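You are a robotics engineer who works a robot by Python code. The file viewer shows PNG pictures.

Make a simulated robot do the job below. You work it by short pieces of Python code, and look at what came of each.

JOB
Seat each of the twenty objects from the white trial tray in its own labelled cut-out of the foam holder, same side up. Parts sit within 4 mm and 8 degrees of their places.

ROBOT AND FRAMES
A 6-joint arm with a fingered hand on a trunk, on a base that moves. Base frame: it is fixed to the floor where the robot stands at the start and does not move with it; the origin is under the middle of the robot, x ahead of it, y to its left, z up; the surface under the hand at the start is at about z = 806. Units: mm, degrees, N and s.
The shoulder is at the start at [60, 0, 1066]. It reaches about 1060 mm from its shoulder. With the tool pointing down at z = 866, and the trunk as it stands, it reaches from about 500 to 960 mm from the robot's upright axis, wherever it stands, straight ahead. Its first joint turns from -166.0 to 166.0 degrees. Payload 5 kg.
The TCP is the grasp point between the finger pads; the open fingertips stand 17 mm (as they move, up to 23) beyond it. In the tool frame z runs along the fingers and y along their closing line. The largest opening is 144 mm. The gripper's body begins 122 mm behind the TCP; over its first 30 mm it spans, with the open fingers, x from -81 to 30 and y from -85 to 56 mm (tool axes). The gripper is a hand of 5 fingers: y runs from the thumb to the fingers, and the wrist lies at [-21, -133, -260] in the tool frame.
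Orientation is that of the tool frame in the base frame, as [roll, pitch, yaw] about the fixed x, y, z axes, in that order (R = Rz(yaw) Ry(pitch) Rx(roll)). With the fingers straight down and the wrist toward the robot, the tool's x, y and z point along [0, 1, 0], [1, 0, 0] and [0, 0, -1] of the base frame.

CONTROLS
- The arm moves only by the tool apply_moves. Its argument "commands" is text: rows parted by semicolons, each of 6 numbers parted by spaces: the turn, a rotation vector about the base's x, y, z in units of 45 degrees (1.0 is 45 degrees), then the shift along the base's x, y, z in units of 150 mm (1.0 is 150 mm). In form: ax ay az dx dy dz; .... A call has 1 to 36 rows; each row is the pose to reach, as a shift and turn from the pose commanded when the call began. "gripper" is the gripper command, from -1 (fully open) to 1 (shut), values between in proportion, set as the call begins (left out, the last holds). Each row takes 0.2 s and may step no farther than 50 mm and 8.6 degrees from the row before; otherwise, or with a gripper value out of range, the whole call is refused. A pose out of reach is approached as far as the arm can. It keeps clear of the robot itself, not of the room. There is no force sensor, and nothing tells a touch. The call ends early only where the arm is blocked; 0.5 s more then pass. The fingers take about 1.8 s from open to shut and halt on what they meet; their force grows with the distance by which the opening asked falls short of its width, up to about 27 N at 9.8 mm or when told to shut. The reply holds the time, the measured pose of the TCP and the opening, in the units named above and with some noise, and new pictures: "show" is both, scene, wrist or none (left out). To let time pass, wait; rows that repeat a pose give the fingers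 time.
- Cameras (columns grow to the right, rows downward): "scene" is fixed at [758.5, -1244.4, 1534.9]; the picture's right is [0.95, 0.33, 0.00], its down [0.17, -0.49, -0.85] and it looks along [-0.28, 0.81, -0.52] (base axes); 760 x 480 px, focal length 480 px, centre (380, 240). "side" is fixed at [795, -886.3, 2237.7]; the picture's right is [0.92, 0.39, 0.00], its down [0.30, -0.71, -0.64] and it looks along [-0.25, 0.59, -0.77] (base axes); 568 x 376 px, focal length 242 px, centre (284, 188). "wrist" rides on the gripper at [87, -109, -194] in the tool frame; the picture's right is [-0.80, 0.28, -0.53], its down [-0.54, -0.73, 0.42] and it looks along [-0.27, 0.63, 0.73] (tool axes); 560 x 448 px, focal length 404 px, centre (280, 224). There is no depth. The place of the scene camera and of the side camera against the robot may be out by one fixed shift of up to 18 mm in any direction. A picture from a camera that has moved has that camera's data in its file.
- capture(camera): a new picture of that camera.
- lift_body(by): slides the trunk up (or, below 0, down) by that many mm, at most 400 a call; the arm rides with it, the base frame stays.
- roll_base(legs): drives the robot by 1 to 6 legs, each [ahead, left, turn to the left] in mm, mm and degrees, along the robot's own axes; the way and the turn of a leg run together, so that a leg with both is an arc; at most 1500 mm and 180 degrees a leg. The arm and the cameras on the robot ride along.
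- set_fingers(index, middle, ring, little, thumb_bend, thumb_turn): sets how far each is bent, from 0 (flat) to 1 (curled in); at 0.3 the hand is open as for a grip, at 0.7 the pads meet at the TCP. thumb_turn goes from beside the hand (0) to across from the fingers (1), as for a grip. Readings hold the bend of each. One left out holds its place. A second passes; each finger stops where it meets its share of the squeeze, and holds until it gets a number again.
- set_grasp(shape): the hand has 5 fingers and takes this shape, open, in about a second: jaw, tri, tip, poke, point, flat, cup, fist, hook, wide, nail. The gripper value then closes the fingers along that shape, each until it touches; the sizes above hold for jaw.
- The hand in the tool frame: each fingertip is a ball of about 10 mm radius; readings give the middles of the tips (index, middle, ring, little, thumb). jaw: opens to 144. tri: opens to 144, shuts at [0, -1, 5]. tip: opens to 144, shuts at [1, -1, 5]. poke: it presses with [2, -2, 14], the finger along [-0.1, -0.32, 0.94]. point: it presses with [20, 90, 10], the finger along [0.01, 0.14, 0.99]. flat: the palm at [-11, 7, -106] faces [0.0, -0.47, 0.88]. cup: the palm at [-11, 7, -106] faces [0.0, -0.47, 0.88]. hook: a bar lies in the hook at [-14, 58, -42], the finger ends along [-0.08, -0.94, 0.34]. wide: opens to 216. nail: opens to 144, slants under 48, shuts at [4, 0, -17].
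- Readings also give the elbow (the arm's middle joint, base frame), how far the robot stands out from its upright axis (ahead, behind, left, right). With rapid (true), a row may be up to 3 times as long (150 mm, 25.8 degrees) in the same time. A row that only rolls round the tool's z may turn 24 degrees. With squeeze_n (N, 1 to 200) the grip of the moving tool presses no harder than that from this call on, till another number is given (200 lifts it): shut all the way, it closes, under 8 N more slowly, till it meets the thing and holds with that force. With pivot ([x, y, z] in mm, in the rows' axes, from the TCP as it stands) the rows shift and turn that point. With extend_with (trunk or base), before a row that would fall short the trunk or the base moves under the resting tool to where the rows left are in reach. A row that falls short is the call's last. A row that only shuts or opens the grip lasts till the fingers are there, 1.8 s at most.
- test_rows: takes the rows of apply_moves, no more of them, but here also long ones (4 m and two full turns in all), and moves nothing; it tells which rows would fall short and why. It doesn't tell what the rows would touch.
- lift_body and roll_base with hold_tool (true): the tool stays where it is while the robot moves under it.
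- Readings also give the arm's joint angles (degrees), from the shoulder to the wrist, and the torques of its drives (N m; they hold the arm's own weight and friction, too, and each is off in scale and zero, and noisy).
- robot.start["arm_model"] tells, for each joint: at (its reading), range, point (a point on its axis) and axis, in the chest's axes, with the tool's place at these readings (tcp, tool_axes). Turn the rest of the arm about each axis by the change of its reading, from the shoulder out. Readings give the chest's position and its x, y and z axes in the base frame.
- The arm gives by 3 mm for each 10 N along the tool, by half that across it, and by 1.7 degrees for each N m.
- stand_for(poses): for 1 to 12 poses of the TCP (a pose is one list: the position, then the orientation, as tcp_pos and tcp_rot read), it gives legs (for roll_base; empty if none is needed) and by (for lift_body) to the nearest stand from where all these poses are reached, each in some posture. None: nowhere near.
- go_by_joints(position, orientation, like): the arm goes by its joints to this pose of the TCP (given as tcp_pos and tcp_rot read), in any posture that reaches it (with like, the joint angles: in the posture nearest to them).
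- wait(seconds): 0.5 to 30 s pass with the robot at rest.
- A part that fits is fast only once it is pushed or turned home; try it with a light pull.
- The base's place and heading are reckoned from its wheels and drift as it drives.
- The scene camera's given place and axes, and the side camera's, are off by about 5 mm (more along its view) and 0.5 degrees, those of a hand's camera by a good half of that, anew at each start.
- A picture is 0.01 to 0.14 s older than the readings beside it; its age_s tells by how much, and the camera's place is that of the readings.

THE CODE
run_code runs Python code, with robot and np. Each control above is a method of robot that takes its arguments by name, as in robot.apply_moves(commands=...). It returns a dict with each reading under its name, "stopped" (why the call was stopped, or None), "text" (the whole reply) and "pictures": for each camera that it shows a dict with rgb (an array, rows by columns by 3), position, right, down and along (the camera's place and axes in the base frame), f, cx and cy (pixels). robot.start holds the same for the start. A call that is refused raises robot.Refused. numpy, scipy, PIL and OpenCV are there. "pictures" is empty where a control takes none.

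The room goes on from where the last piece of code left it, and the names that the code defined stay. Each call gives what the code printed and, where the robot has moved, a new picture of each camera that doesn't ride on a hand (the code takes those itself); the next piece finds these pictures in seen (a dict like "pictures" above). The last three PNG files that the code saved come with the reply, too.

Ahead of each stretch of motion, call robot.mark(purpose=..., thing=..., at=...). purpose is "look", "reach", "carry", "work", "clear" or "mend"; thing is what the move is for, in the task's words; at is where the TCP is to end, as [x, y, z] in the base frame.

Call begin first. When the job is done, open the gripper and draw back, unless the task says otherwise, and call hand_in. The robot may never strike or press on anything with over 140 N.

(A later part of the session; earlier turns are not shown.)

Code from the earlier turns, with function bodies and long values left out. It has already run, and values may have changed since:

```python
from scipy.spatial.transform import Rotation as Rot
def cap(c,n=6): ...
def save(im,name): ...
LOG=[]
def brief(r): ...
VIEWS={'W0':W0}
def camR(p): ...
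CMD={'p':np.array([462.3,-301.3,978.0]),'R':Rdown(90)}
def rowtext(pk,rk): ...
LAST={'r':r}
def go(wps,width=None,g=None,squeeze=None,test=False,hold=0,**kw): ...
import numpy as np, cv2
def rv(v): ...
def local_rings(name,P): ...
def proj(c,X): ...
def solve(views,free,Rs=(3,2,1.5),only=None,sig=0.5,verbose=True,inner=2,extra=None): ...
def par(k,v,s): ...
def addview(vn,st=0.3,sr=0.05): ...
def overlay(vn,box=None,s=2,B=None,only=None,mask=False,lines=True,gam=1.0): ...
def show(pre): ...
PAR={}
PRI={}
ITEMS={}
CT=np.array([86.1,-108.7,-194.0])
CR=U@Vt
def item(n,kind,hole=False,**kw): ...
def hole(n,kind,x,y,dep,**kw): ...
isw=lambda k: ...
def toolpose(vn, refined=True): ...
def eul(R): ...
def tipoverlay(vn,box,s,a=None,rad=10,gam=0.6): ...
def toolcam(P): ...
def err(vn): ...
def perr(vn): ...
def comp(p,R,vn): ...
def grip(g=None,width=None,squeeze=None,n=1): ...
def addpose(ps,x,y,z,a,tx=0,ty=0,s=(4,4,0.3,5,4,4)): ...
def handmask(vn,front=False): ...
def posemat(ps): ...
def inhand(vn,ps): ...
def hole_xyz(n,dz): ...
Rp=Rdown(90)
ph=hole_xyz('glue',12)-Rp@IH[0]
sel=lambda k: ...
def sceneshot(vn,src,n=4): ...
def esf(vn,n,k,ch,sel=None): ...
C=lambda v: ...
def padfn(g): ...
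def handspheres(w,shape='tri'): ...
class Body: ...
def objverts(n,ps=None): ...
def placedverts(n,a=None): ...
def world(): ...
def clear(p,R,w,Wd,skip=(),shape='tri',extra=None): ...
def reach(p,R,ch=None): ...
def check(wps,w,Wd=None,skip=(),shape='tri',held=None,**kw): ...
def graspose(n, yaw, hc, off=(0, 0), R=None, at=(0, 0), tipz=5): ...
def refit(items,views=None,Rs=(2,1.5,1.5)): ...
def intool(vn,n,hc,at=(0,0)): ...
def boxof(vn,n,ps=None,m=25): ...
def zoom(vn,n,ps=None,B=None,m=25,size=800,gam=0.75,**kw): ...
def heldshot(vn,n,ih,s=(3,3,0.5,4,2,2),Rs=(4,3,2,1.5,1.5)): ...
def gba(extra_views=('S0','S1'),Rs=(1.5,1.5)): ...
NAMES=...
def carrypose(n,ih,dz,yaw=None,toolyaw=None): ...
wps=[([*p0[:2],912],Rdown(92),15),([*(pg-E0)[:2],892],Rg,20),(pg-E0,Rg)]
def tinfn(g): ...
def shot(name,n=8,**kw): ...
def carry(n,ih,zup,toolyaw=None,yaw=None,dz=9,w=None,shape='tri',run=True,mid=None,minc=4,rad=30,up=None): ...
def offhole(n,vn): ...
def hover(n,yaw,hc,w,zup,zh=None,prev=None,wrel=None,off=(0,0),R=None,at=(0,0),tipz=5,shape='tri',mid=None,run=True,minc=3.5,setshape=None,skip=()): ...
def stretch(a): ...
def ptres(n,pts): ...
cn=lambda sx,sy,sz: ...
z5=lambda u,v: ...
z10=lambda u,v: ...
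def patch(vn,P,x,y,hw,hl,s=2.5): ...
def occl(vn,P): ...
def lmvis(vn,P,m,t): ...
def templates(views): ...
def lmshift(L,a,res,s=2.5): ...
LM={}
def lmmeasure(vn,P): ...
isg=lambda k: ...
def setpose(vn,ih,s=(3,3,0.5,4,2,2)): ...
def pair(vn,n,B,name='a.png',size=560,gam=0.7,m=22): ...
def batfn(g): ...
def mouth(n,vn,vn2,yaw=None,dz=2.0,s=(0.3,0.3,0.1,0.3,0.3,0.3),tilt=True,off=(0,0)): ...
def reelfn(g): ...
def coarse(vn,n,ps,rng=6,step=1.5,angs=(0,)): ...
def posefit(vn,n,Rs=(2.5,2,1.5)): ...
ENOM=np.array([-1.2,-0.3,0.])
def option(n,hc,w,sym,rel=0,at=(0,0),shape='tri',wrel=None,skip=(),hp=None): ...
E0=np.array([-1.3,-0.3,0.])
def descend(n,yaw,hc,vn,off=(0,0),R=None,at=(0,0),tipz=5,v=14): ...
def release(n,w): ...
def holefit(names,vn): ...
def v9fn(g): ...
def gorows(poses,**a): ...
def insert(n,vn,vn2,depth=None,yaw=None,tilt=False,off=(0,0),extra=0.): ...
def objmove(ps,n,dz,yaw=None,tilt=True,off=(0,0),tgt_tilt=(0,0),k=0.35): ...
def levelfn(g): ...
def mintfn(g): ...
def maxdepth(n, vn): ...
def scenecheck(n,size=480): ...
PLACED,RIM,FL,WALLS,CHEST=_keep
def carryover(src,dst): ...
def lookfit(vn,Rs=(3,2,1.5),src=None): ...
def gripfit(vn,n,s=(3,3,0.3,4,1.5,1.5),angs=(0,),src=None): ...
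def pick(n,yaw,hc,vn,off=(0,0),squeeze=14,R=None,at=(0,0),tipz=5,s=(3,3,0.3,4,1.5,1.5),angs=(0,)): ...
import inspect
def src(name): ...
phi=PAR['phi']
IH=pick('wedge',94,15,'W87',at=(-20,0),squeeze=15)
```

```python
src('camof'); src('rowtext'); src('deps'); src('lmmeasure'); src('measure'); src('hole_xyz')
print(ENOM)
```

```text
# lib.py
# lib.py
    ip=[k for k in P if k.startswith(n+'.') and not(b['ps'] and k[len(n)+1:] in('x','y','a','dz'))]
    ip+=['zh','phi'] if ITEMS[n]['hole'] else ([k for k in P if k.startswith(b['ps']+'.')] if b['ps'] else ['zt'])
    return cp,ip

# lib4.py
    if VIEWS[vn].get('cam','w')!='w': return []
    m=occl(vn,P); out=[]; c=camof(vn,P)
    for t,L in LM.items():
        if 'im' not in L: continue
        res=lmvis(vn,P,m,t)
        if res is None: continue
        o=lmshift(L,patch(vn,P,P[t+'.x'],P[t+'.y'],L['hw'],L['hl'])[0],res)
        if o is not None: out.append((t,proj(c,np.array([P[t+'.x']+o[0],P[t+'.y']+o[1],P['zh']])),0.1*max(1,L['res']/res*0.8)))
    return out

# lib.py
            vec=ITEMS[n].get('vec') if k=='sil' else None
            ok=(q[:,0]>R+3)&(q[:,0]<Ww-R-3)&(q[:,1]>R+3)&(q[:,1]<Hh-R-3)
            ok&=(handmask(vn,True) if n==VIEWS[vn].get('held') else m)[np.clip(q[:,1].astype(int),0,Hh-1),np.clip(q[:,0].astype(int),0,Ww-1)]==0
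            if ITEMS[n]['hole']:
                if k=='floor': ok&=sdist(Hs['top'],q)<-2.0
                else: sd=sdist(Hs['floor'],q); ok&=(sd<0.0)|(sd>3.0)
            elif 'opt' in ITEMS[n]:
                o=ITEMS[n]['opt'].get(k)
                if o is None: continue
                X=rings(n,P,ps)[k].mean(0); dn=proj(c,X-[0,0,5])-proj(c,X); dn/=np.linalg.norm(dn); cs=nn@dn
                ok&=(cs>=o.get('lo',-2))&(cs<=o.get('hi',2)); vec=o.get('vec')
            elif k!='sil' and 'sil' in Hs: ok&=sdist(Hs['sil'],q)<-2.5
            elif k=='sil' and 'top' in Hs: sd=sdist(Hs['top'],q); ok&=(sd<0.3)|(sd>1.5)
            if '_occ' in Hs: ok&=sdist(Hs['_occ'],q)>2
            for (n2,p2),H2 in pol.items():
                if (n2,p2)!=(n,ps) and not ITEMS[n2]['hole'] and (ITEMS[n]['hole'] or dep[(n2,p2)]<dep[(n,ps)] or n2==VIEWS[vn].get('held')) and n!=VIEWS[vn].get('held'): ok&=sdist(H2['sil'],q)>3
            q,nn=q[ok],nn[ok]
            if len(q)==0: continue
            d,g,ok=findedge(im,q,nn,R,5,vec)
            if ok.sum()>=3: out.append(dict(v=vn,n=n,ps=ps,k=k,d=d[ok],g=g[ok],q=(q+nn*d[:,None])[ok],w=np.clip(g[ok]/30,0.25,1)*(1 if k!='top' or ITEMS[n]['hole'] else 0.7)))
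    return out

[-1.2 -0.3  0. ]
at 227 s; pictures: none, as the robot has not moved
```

```python
DR={'R':np.eye(3),'t':np.zeros(3)}
if '_cap0' not in globals(): _cap0=cap; _rowtext0=rowtext
def cap(c,n=6):
    q=_cap0(c,n)
    if c=='wrist':
        q['position']=DR['R']@q['position']+DR['t']
        for k in('right','down','along'): q[k]=DR['R']@q[k]
    return q
def rowtext(pk,rk):
    Ri=DR['R'].T; p0,R0=CMD['p'],CMD['R']
    CMD['p']=Ri@p0; CMD['R']=Ri@R0
    try: return _rowtext0(np.asarray(pk)@Ri.T,Rot.from_matrix(Ri)*rk)
    finally: CMD['p'],CMD['R']=p0,R0
def chestnow(n=12):
    rs=[robot.capture(camera='side') for i in range(n)]
    p=np.mean([r['chest position'] for r in rs],0); A=np.mean([r['chest axes'] for r in rs],0); a=np.degrees(np.arctan2(A[0][1]-A[1][0],2))
    t=np.mean([r['tcp_pos'] for r in rs],0); ty=Rot.from_euler('xyz',[r['tcp_rot'] for r in rs],degrees=True).mean()
    return p,a,t,ty
def roll(dx,dy):
    c0,a0,t0,y0=chestnow()
    r=robot.roll_base(legs=[[dx,dy,0]]); LAST['r']=r; brief(r); print(r['robot x, y, heading'],r['chest position'])
    c1,a1,t1,y1=chestnow(); dR=rv([0,0,a1-a0]); print('chest',np.round(c1-c0,2),round(a1-a0,3),'tcp',np.round(t1-t0,2),'by chest',np.round(dR@(t0-c0)+c1-t0,2),np.round((y1*y0.inv()).as_rotvec(degrees=True),2))
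    d=dR@(t0-c0)+c1-t0; d[2]=0
    CMD['p']=CMD['p']+DR['R']@d; CMD['R']=dR@CMD['R']; CHEST[0]=np.r_[(DR['R']@c1+DR['t'])[:2],975.5]
    return r
pk=np.array([CMD['p']+[10,20,30]]); rk=Rot.from_matrix(np.array([rv([0,0,5])@CMD['R']]))
print(rowtext(pk,rk),'|',_rowtext0(pk,rk)); print(chestnow()[:3])
ph,Rp=carrypose('wedge',IH,7,yaw=phi); print(ph,eul(Rp))
SH=np.array([-50,-410,0.]); pre=np.r_[(ph-E0-SH)[:2],880]
wps=[(np.r_[CMD['p'][:2],885],CMD['R'],35),(pre,Rp)]
print(check(wps,34,held=('wedge',IH))); print(go(wps,test=True,v0=8,v1=8,acc=11))
print(check([(pre,Rp),(pre+SH,Rp)],34,held=('wedge',IH)))
```

```text
0.00000 0.00000 0.11111 0.06667 0.13333 0.20000 | 0.00000 0.00000 0.11111 0.06667 0.13333 0.20000
Traceback (most recent call last):
  File "code114", line 27, in <module>
    print(rowtext(pk,rk),'|',_rowtext0(pk,rk)); print(chestnow()[:3])
                                                      ~~~~~~~~^^
  File "code114", line 16, in chestnow
    p=np.mean([r['chest position'] for r in rs],0); A=np.mean([r['chest axes'] for r in rs],0); a=np.degrees(np.arctan2(A[0][1]-A[1][0],2))
               ~^^^^^^^^^^^^^^^^^^
KeyError: 'chest position'
at 227 s; pictures: none, as the robot has not moved
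```

```python
r=robot.capture(camera='side'); print([k for k in r]); print(r['text'])
print([ (np.round(l[1]['chest position'],1).tolist(), l[1]['chest axes'][0][1]) for l in LOG[-6:]])
```

```text
['stopped', 'text', 'taken', 'pictures']
taken
[([2.1, -97.7, 976.3], -0.0012), ([0.3, -100.3, 976.4], -0.0011), ([0.3, -100.3, 976.4], -0.0011), ([0.2, -100.2, 976.5], -0.0011), ([-0.3, -99.8, 975.8], -0.0011), ([-0.2, -99.8, 975.8], -0.0011)]
at 227 s; pictures: none, as the robot has not moved
```

```python
def rawtool(n=8):
    p=_cap0('wrist',n); Rt=camR(p)@CR.T; return p['position']-Rt@CT,Rt
def roll(dx,dy):
    r0=LAST['r']; t0,R0=rawtool(); hd=lambda r:np.degrees(np.arctan2(r['chest axes'][0][1]-r['chest axes'][1][0],2))
    r=robot.roll_base(legs=[[dx,dy,0]]); LAST['r']=r; brief(r); print(r['robot x, y, heading'],r['chest position'])
    t1,R1=rawtool(); c0,c1=np.array(r0['chest position']),np.array(r['chest position']); dR=rv([0,0,hd(r)-hd(r0)])
    d=dR@(t0-c0)+c1-t0; print('chest',np.round(c1-c0,2),round(hd(r)-hd(r0),3),'tcp',np.round(t1-t0,2),'by chest',np.round(d,2),np.round(Rot.from_matrix(R1@R0.T).as_rotvec(degrees=True),2))
    d[2]=0
    CMD['p']=CMD['p']+DR['R']@d; CMD['R']=dR@CMD['R']; CHEST[0]=np.r_[(DR['R']@c1+DR['t'])[:2],975.5]
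    return r
ph,Rp=carrypose('wedge',IH,7,yaw=phi); print(ph,eul(Rp))
SH=np.array([-50,-410,0.]); pre=np.r_[(ph-E0-SH)[:2],880]
wps=[(np.r_[CMD['p'][:2],885],CMD['R'],35),(pre,Rp)]
print(check(wps,34,held=('wedge',IH))); print(go(wps,test=True,v0=8,v1=8,acc=11))
Wd=world(); V=np.vstack(list(local_rings('wedge',PAR).values())); b=Body(V); V=b.t.data[::max(1,len(b.t.data)//400)]; ex=np.c_[V@IH[1].T+IH[0],np.zeros(len(V))]
print(min(clear(pre+SH*t,Rp,34,Wd,extra=ex) for t in np.linspace(0,1,30)))
```

```text
[ 435.10328503 -595.93103523  842.3921569 ] [-179.57    0.89 -175.57]
clearance (13.9, 'wall0', 'fing', [787.0, 325.0, 807.0]) unreach []
(13.9, True)
('every row is in reach\nfingertips at the last pose, as now bent (base frame): [[471.0, -160.0, 874.0], [495.0, -159.0, 875.0], [520.0, -193.0, 963.0], [535.0, -192.0, 972.0], [487.0, -212.0, 877.0]]', 18)
(21.7, 'cube', 'obj')
at 227 s; pictures: scene, side
```

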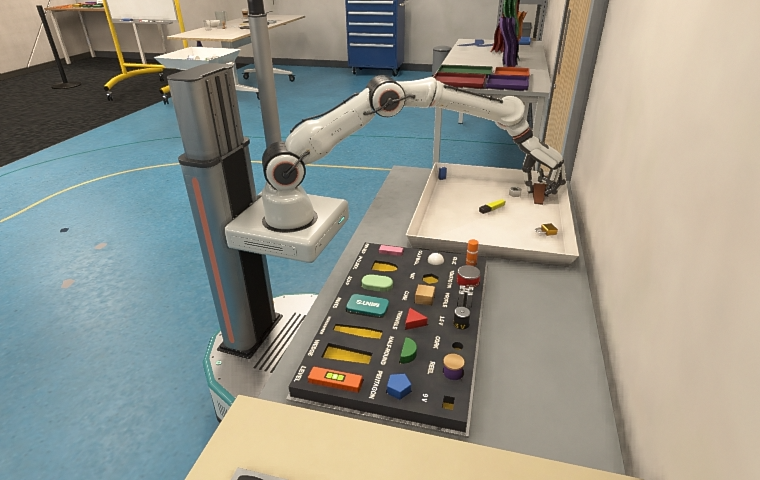

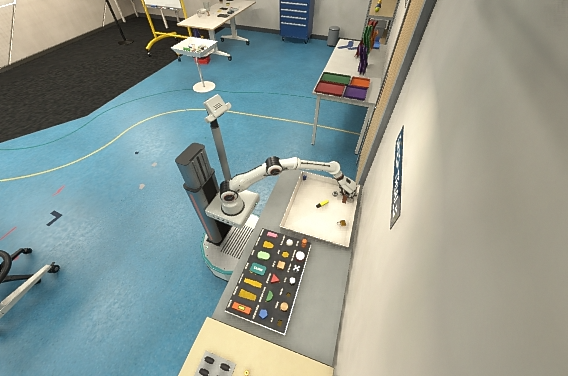

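```python
pre[2]=885; wps=[(np.r_[CMD['p'][:2],890],CMD['R'],35),(pre,Rp)]
robot.mark(purpose='carry',thing=NAMES['wedge'],at=(ph-[0,0,7+PAR['h_wedge.dep']]).round().tolist())
r=go(wps,v0=8,v1=8,acc=11); print(r['fingertips'])
B=heldshot('W90','wedge',IH,s=(2,2,0.5,3,1,1)); print(inhand('W90','pW90')[0],IH[0])
save(overlay('W90',(0,0,560,448),1.8,B=B,gam=0.9),'a.png')
```

```text
t 232.3 pos [485.3, -185.1, 885.2] rot [-179.4, 0.9, -175.5] w 30.7 q [25.4, 13.6, 0.0, 105.1, 1.5, 98.6, -160.8] stop None
[[11.7, 26.7, 5.8], [-11.9, 24.3, 5.0], [-36.0, -6.8, -93.4], [-52.2, -7.8, -100.8], [0.9, -26.9, 3.6]]
{} W90:202/0.20
W90 err [-2.52 -0.49 -0.  ] [-0.16 -0.17  0.06]
pW90. x=502.73(0.18) y=-187.10(0.32) z=865.82(0.40) a=3.66(0.29) tx=-0.28(0.38) ty=0.87(0.27)
moved in hand [-1.29 -0.49  0.11 -0.73 -0.1   1.08] off hole [ 47.99 408.2   50.21]
[-18.35365267  -2.24780823  19.54240591] [-19.31906312  -0.73575675  20.08732069]
at 232 s; pictures: scene, side, a.png
```

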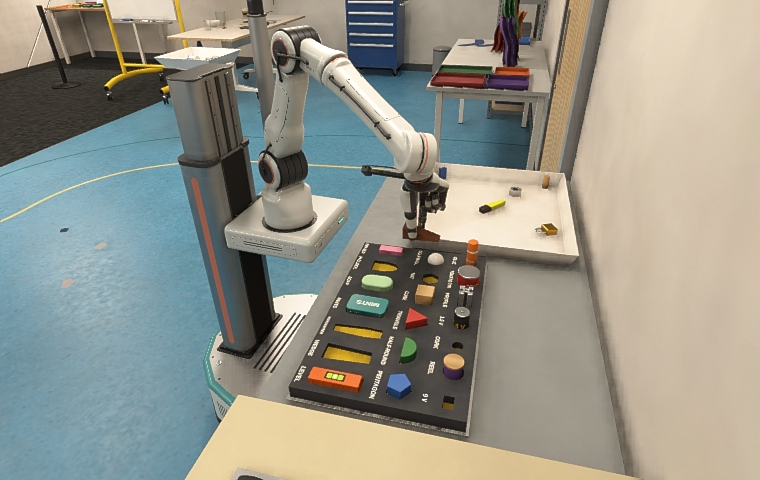

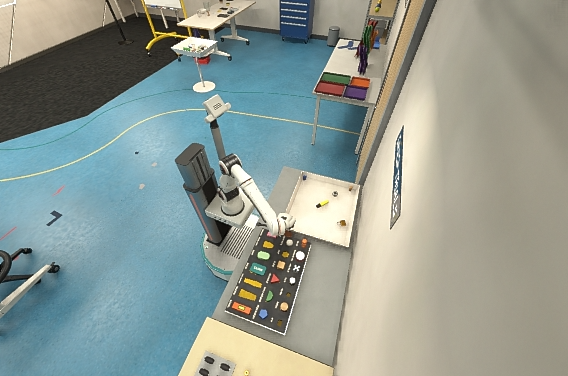

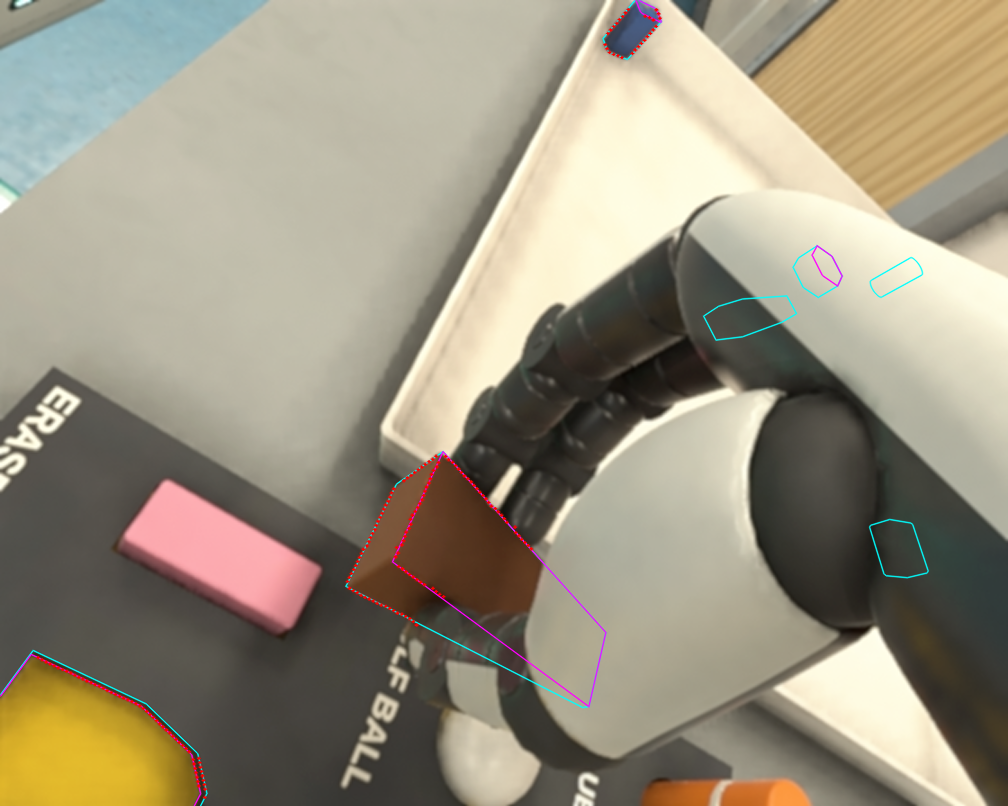

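```python
IH=inhand('W90','pW90')
r=roll(-48,-408); print(CMD['p'],CHEST[0],r['fingertips'])
p=shot('W91',held='wedge'); setpose('W91',IH); p['posed']=[('wedge','pW91')]; p['skip']={'wedge'}
save(overlay('W91',(0,0,560,448),1.8,gam=0.9),'a.png')
```

```text
t 234.9 pos [437.4, -594.0, 884.5] rot [-179.6, 0.7, -175.6] w 31.8 q [25.4, 13.8, 0.0, 105.0, 1.5, 98.9, -160.9] stop None
[-49.6, -509.1, -0.3] [-46.0, -506.7, 975.3]
chest [ -46.7 -406.9   -0.8] -0.097 tcp [-4.7720e+01 -4.0677e+02  1.5000e-01] by chest [ -46.85 -407.72   -0.8 ] [0.25 0.39 0.05]
[ 439.55271884 -593.35383929  885.        ] [ -46.  -506.7  975.5] [[12.1, 25.2, 5.5], [-11.9, 24.3, 5.0], [-36.0, -6.8, -93.4], [-52.2, -7.8, -100.8], [-0.1, -26.3, 4.3]]
at 235 s; pictures: scene, side, a.png
```

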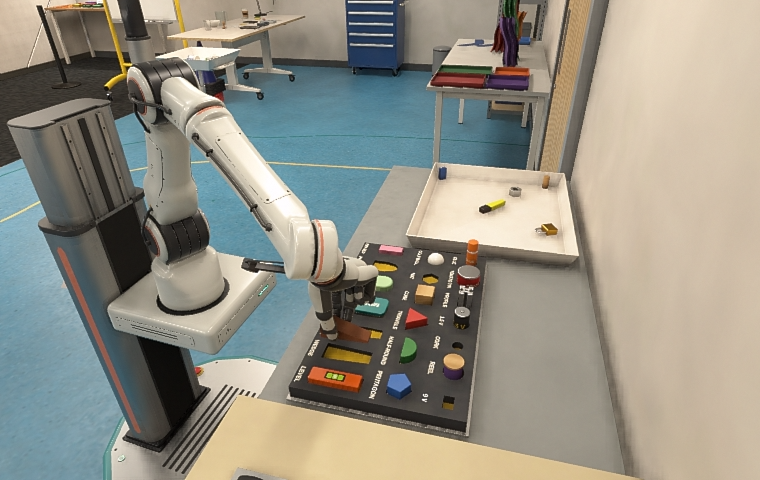

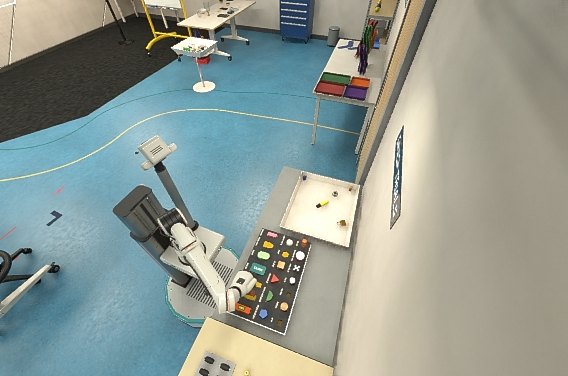

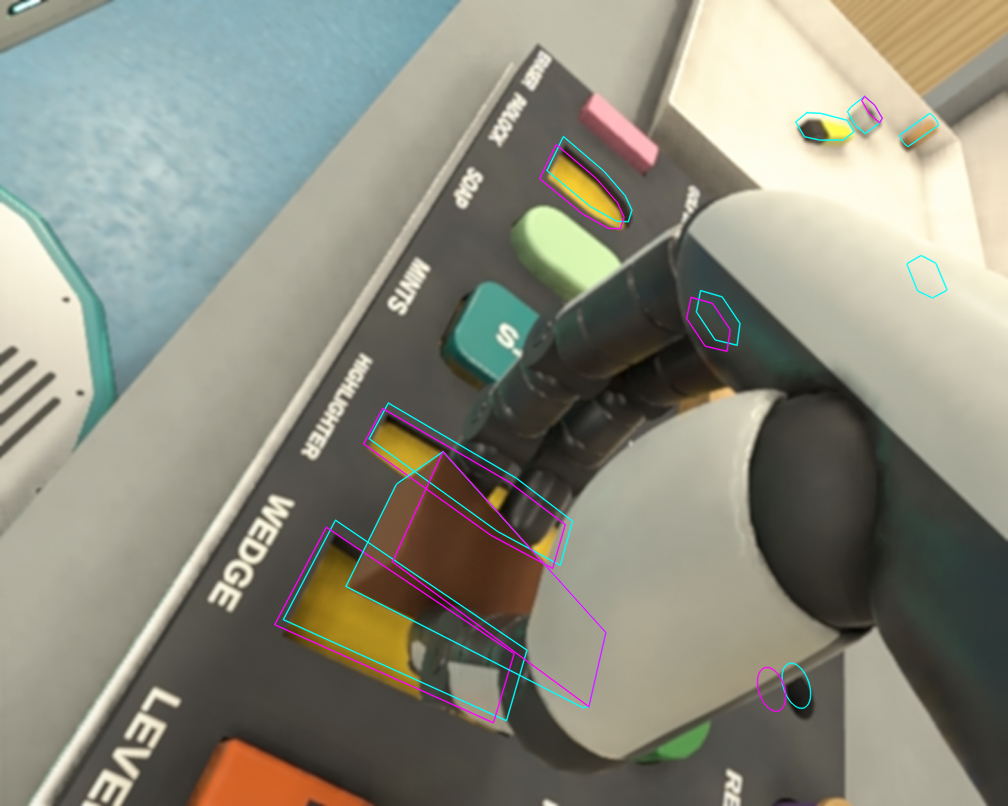

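```python
NST=[0]
def standfit(vn,init=(0,0,0),Rs=(6,4,3,2,1.5),s=(6,6,0.4)):
    st='stx'; p=VIEWS[vn]; p['stand']=st
    for k,v,sg in zip('xya',init,s): par(st+'.'+k,0,sg); PAR[st+'.'+k]=v
    for i in range(3): par(vn+':t%d'%i,0,0.05 if i<2 else 0.6); par(vn+':r%d'%i,0,0.06)
    B=solve([vn],lambda k:k.startswith(vn+':') or k.startswith(st+'.'),Rs=Rs,inner=1); show(st+'.'); print({k:round(PAR[k],2) for k in PAR if k.startswith(vn+':')})
    return B
def bake(vn):
    p=VIEWS[vn]; st=p.pop('stand'); Rz=rv([0,0,PAR[st+'.a']]); o=np.array([500.,-200,0]); t=o-Rz@o+[PAR[st+'.x'],PAR[st+'.y'],0]
    p['position']=Rz@p['position']+t
    for k in('right','down','along'): p[k]=Rz@p[k]
    DR['R']=Rz@DR['R']; DR['t']=Rz@DR['t']+t
    CMD['p']=Rz@CMD['p']+t; CMD['R']=Rz@CMD['R']; p['cmd']=dict(CMD); CHEST[0]=Rz@CHEST[0]+t
    for i in range(3): PRI[vn+':t%d'%i]=(0,1.0)
    print('drift',np.round(DR['t'],2),round(np.degrees(np.arctan2(DR['R'][1,0],DR['R'][0,0])),3),'chest',np.round(CHEST[0],1))
p=VIEWS['W91']; p['posed']=[('wedge','pW91')]
B=standfit('W91',(0,5,0))
setpose('W91',IH); PAR['pW91.y']+=PAR['stx.y']; PAR['pW91.x']+=PAR['stx.x']
save(overlay('W91',(0,0,560,448),1.8,B=B,gam=0.9),'a.png')
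```

```text
{'W91': (3, 3.79)} W91:256/0.20
stx. x=-3.44(0.56) y=4.43(0.18) a=0.14(0.06)
{'W91:t0': np.float64(-0.0), 'W91:r0': np.float64(0.18), 'W91:t1': np.float64(0.0), 'W91:r1': np.float64(-0.0), 'W91:t2': np.float64(-0.9), 'W91:r2': np.float64(0.01)}
at 235 s; pictures: a.png
```

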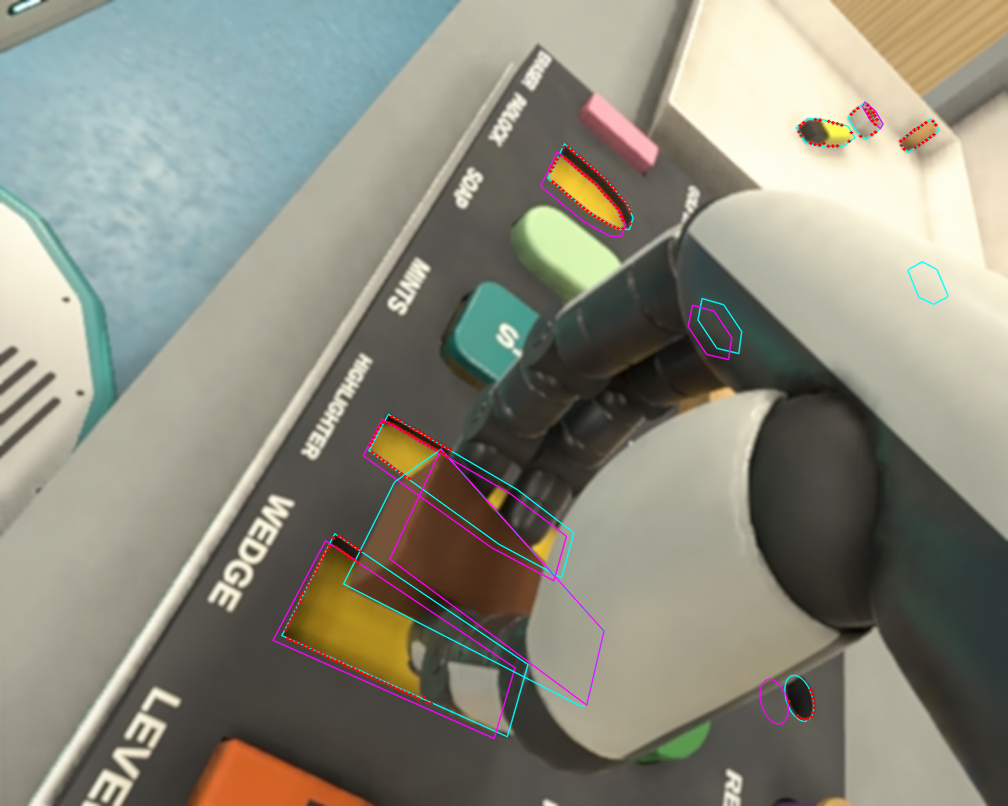

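```python
for t in('T3','T4','T6','T7'): LM[t].pop('im',None); LM[t].pop('res',None)
B=standfit('W91',(-3.4,4.4,0.14),Rs=(2,1.5,1.5)); bake('W91')
setpose('W91',IH,s=(2,2,0.5,3,1,1)); VIEWS['W91']['skip']=set()
B=solve(['W91'],lambda k:k.startswith('pW91.'),Rs=(3,2,1.5),inner=1); VIEWS['W91']['skip']={'wedge'}; show('pW91.'); print(inhand('W91','pW91')[0])
holefit(['h_wedge','h_hl','h_padlock'],'W91'); templates(['W91']); print({t:(L.get('v'),round(L.get('res',9),2)) for t,L in LM.items() if L.get('v')=='W91'})
pair('W91','wedge',B)
```

```text
{} W91:242/0.24
stx. x=-3.32(0.56) y=4.49(0.19) a=0.14(0.06)
{'W91:t0': np.float64(-0.0), 'W91:r0': np.float64(0.16), 'W91:t1': np.float64(0.0), 'W91:r1': np.float64(0.02), 'W91:t2': np.float64(-0.69), 'W91:r2': np.float64(0.01)}
drift [-3.82  3.25  0.  ] 0.142 chest [ -48.6 -503.6  975.5]
{} W91:362/0.22
pW91. x=453.36(0.13) y=-590.25(0.27) z=864.97(0.35) a=4.73(0.28) tx=-0.17(0.37) ty=2.11(0.25)
[-18.37701261  -1.82665859  19.77149351]
h_wedge. x=454.74(0.07) y=-595.19(0.03) dep=9.66(0.04) l=98.07(0.14) w=42.74(0.09) w2=30.05(0.08)
h_hl. x=449.55(0.12) y=-524.40(0.03) dep=5.86(0.05) l=106.77(0.24) xm=17.91(0.72) w=20.90(0.19) wm=29.90(0.11) w2=24.60(0.15)
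h_padlock. x=430.66(0.04) y=-276.73(0.02) dep=8.01(0.11) l=65.81(0.09) w=43.03(0.07) x2=2.93(0.31) x1=24.48(0.22) w1=30.72(0.25) w2=13.60(0.32)
W91 err [-2.67 -0.65 -0.65] [0.17 0.16 0.18]
off hole [-1.47  5.14 49.21] yaw 0.44
{'T4': ('W91', np.float64(0.5)), 'T6': ('W91', np.float64(0.61)), 'T7': ('W91', np.float64(0.67)), 'T12': ('W91', np.float64(0.78)), 'T13': ('W91', np.float64(0.85)), 'T18': ('W91', np.float64(1.02)), 'T22': ('W91', np.float64(1.27)), 'T27': ('W91', np.float64(1.46)), 'T28': ('W91', np.float64(1.56)), 'T32': ('W91', np.float64(1.69)), 'T33': ('W91', np.float64(1.78))}
at 235 s; pictures: a.png
```

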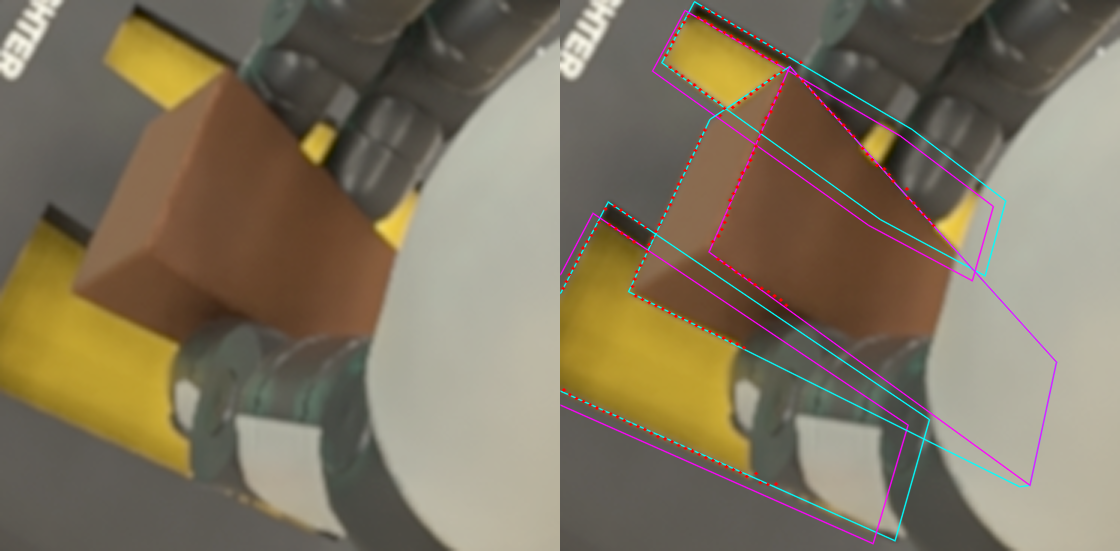

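```python
p=sceneshot('S91','W91',n=8); c=proj(C('S91'),posemat('pW91')[0]); bb=(c[0]-45,c[1]-32,c[0]+45,c[1]+38)
save(np.hstack([overlay('S91',bb,7,gam=0.7,lines=False),overlay('S91',bb,7,gam=0.7)]),'a.png')
```

```text
at 235 s; pictures: a.png
```

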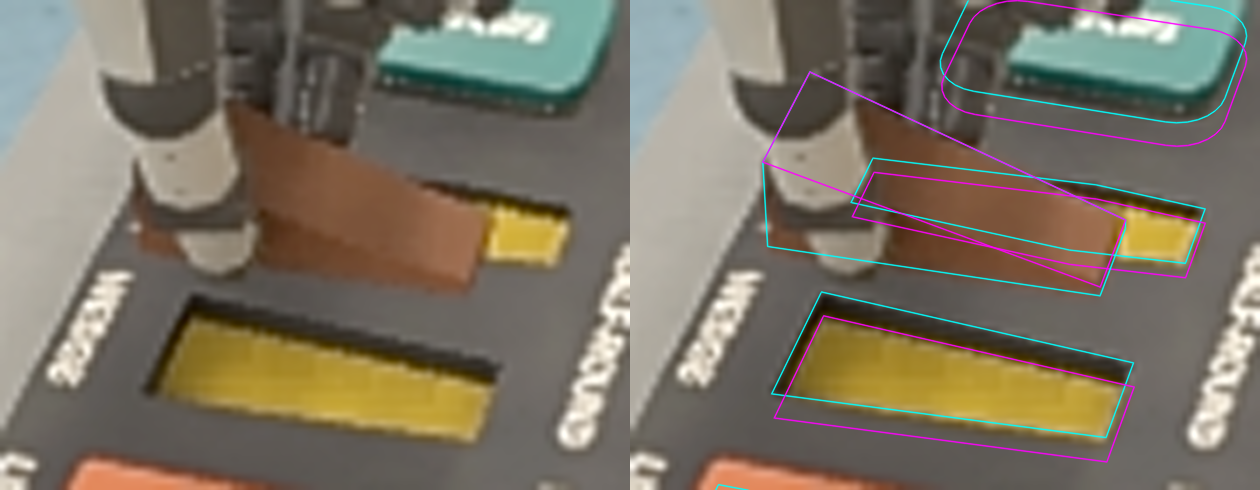

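```python
def dualfit(vn,n,sn,vec=None):
    p=VIEWS[sn] if sn in VIEWS else sceneshot(sn,vn,n=8)
    p['posed']=VIEWS[vn]['posed']; p['held']=n; p['placed']=set(PLACED); p['wt']=1.0
    for i in range(3): par(sn+':t%d'%i,0,0.01); par(sn+':r%d'%i,0,0.1)
    p['use']=(); near=[h for h in ITEMS if ITEMS[h]['hole'] and h[2:] not in PLACED and np.hypot(PAR[h+'.x']-PAR['h_'+n+'.x'],PAR[h+'.y']-PAR['h_'+n+'.y'])<160]
    solve([sn],lambda k:k.startswith(sn+':'),Rs=(1.5,1.2),inner=1,only=near,verbose=False); print({k:round(PAR[k],3) for k in PAR if k.startswith(sn+':r')})
    p['use']=(n,); VIEWS[vn]['skip']=set()
    B=solve([vn,sn],lambda k:k.startswith('p'+vn+'.'),Rs=(1.5,1.5,1.2),inner=1,only=[n]); VIEWS[vn]['skip']={n}; show('p'+vn+'.'); print('off hole',np.round(offhole(n,vn),2))
    c=proj(C(sn),posemat('p'+vn)[0]); bb=(c[0]-45,c[1]-32,c[0]+45,c[1]+38)
    save(np.hstack([overlay(sn,bb,7,gam=0.7,lines=False),overlay(sn,bb,7,B=B,gam=0.7)]),'dual.png'); return B
B=dualfit('W91','wedge','S91')
```

```text
{'S91:r0': np.float64(0.026), 'S91:r1': np.float64(0.009), 'S91:r2': np.float64(-0.014)}
{} W91:116/0.20 S91:88/0.25
pW91. x=453.29(0.14) y=-589.81(0.26) z=864.58(0.32) a=4.95(0.27) tx=-0.01(0.39) ty=2.21(0.26)
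off hole [-1.44  5.38 48.97]
at 235 s; pictures: dual.png
```

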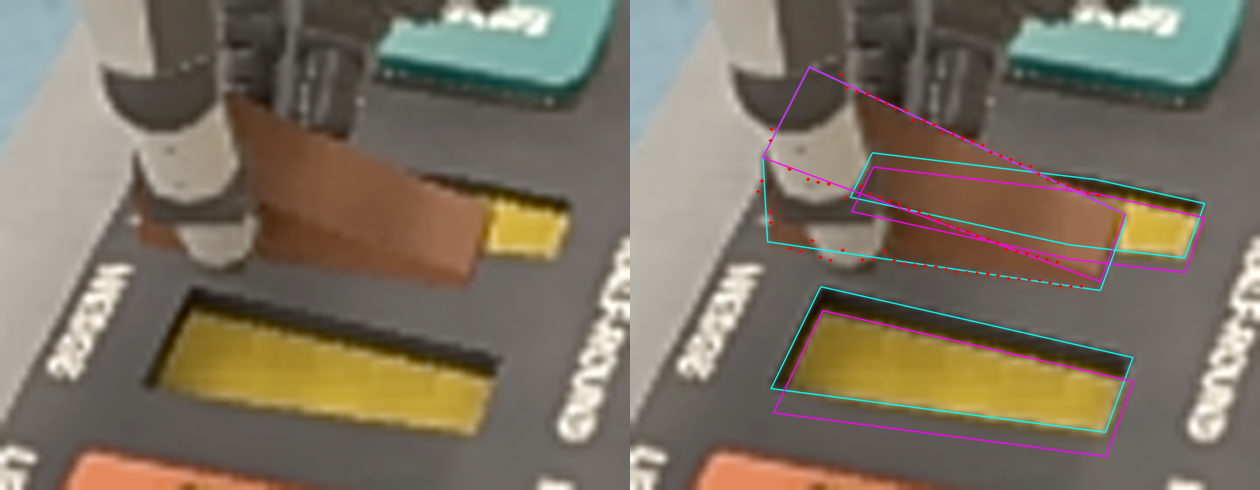

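```python
IH=inhand('W91','pW91')
a=objmove('pW91','wedge',16,phi,True); b=objmove('pW91','wedge',3.5,phi,True); print(b[0],eul(b[1]),reach(*b))
r=go([(a[0],a[1],6),b],v=16,v0=8,v1=4,acc=6); print(r['fingertips'])
B=heldshot('W92','wedge',IH,s=(0.5,0.5,0.3,0.7,0.5,0.5),Rs=(3,2,1.5)); holefit(['h_wedge'],'W92'); pair('W92','wedge',B); print(maxdepth('wedge','W92'))
B=dualfit('W92','wedge','S92')
```

```text
[ 437.36784389 -594.31732607  838.66747462] [-179.4     3.1  -176.19] (np.True_, array([  26.52550388,   16.11346578,    0.        ,  108.97226192,
          6.79158485,   90.20798621, -162.55873837]), np.float64(1.127592556737461e-05))
t 236.3 pos [437.3, -599.3, 837.6] rot [-179.1, 2.8, -176.1] w 31.8 q [26.4, 16.0, 0.0, 109.0, 6.4, 90.4, -162.4] stop None
[[12.1, 25.2, 5.5], [-11.9, 24.3, 5.0], [-36.0, -6.8, -93.4], [-52.2, -7.8, -100.8], [-0.1, -26.3, 4.3]]
{'W92': (10, 0.05)} W92:340/0.18
W92 err [-2.44 -0.87 -0.47] [-0.1   0.38  0.34]
pW92. x=454.19(0.12) y=-595.62(0.25) z=819.18(0.27) a=4.56(0.25) tx=-0.58(0.31) ty=0.45(0.20)
moved in hand [-0.16  0.    0.04  0.13 -0.3   0.22] off hole [-0.55 -0.43  3.57]
h_wedge. x=454.76(0.04) y=-595.19(0.03) dep=9.66(0.04) l=98.03(0.08) w=42.75(0.09) w2=30.06(0.08)
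W92 err [-2.48 -0.99 -0.37] [-0.11  0.38  0.33]
off hole [-0.61 -0.57  3.67] yaw 0.28
2.9558941638752456
{'S92:r0': np.float64(0.013), 'S92:r1': np.float64(-0.002), 'S92:r2': np.float64(-0.01)}
{} W92:107/0.20 S92:86/0.24
pW92. x=454.14(0.14) y=-595.73(0.36) z=819.45(0.40) a=4.79(0.25) tx=-0.75(0.38) ty=0.37(0.23)
off hole [-0.62 -0.54  3.83]
at 236 s; pictures: scene, side, a.png, dual.png
```

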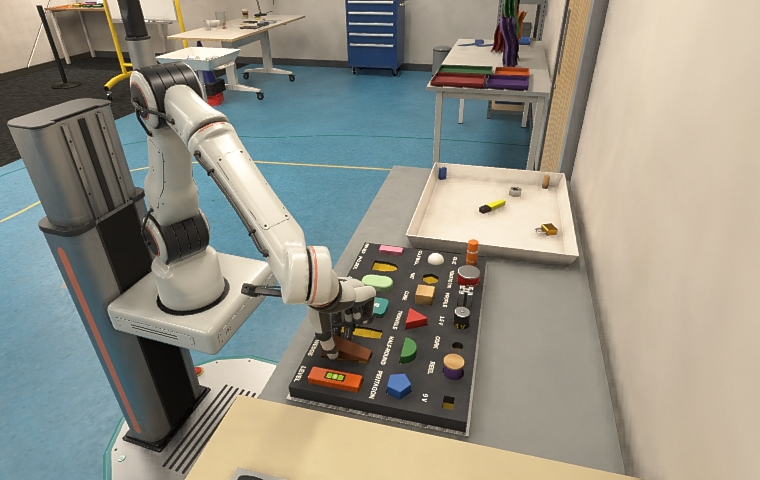

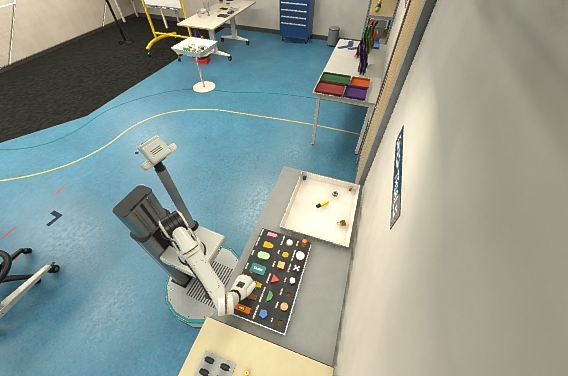

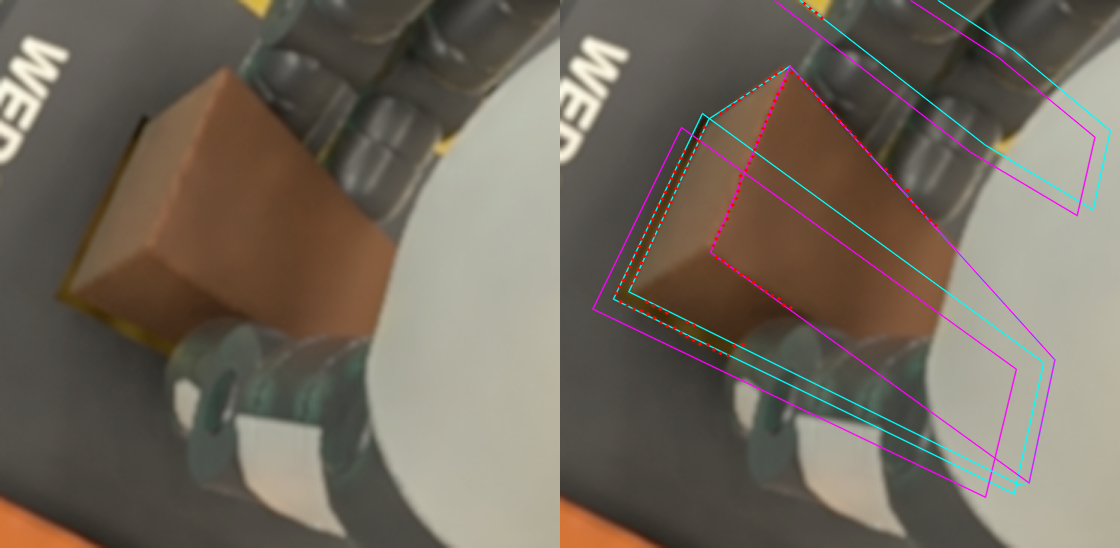

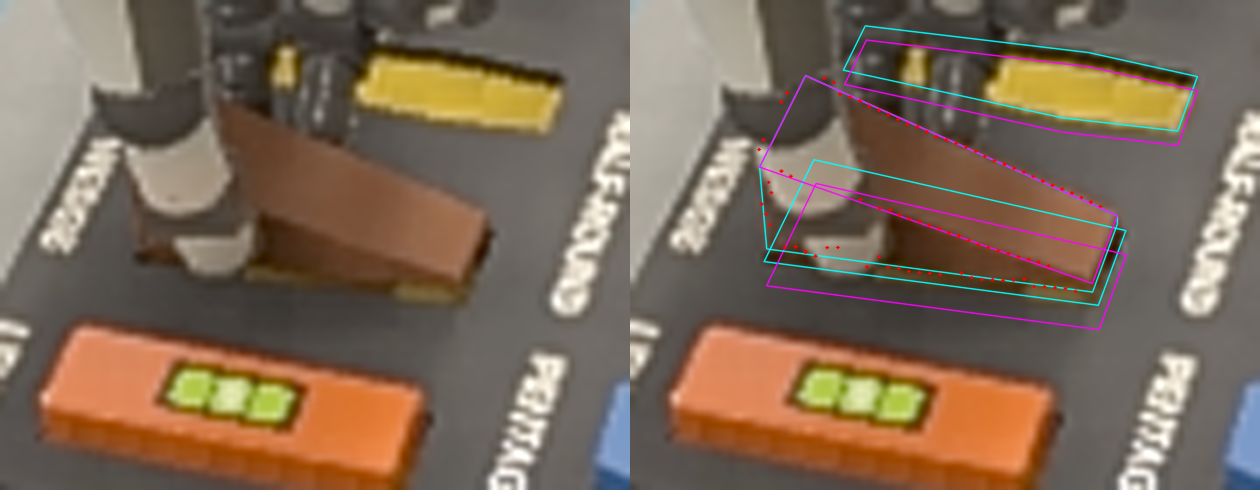

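```python
insert('wedge','W92','W93',depth=3.2,yaw=phi,off=(0.3,0.1))
```

```text
t 237.4 pos [438.1, -598.9, 831.9] rot [-179.5, 3.2, -176.7] w 31.8 q [26.6, 16.3, 0.0, 109.7, 7.6, 89.0, -162.5] stop None
[[12.1, 25.2, 5.5], [-11.9, 24.3, 5.0], [-36.0, -6.8, -93.4], [-52.2, -7.8, -100.8], [-0.1, -26.3, 4.3]] [-0.3  0.8  0.   0.5 -0.2 -0.3  0. ]
W93 err [-2.57 -0.93  0.42] [0.04 0.01 0.31]
if unslipped, base at [-0.1  -0.06 -2.41]
at 237 s; pictures: scene, side, ins.png
```

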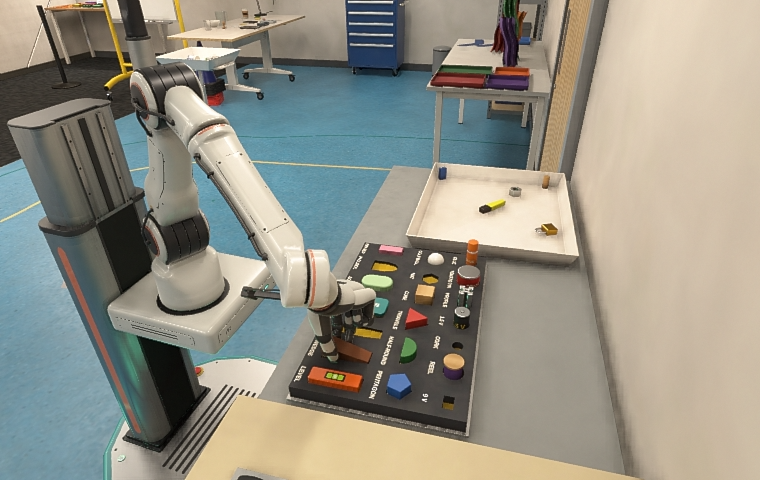

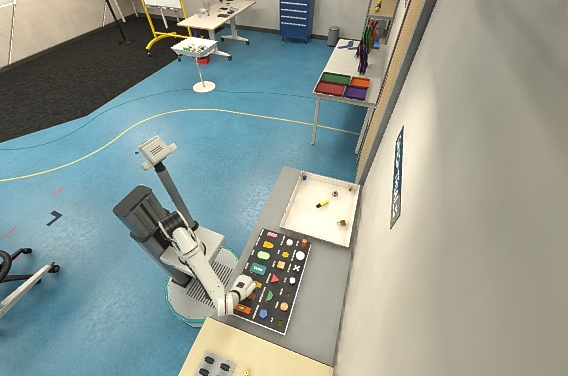

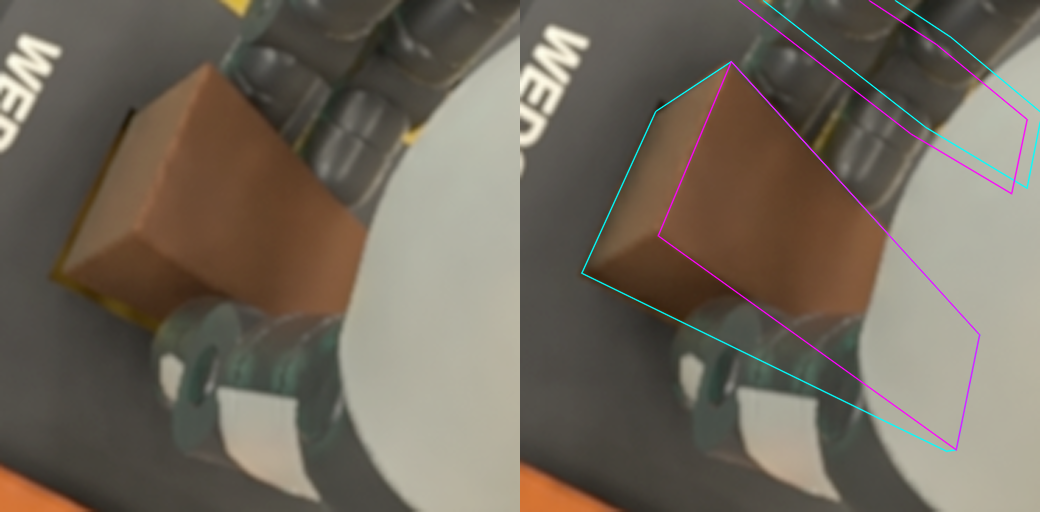

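```python
release('wedge',48); scenecheck('wedge')
```

```text
t 238.9 pos [438.5, -599.8, 832.3] rot [-179.6, 3.1, -176.6] w 49.9 q [26.6, 16.4, 0.0, 109.5, 7.5, 89.2, -162.6] stop None
[[12.0, 38.5, 5.2], [-11.9, 34.5, 6.7], [-36.4, -9.3, -81.6], [-52.3, -11.0, -89.0], [-0.5, -35.9, 5.7]] [0.54, 0.57, 0.97, 0.97, 0.57, 1.0]
at 239 s; pictures: scene, side, rel.png, sc.png
```

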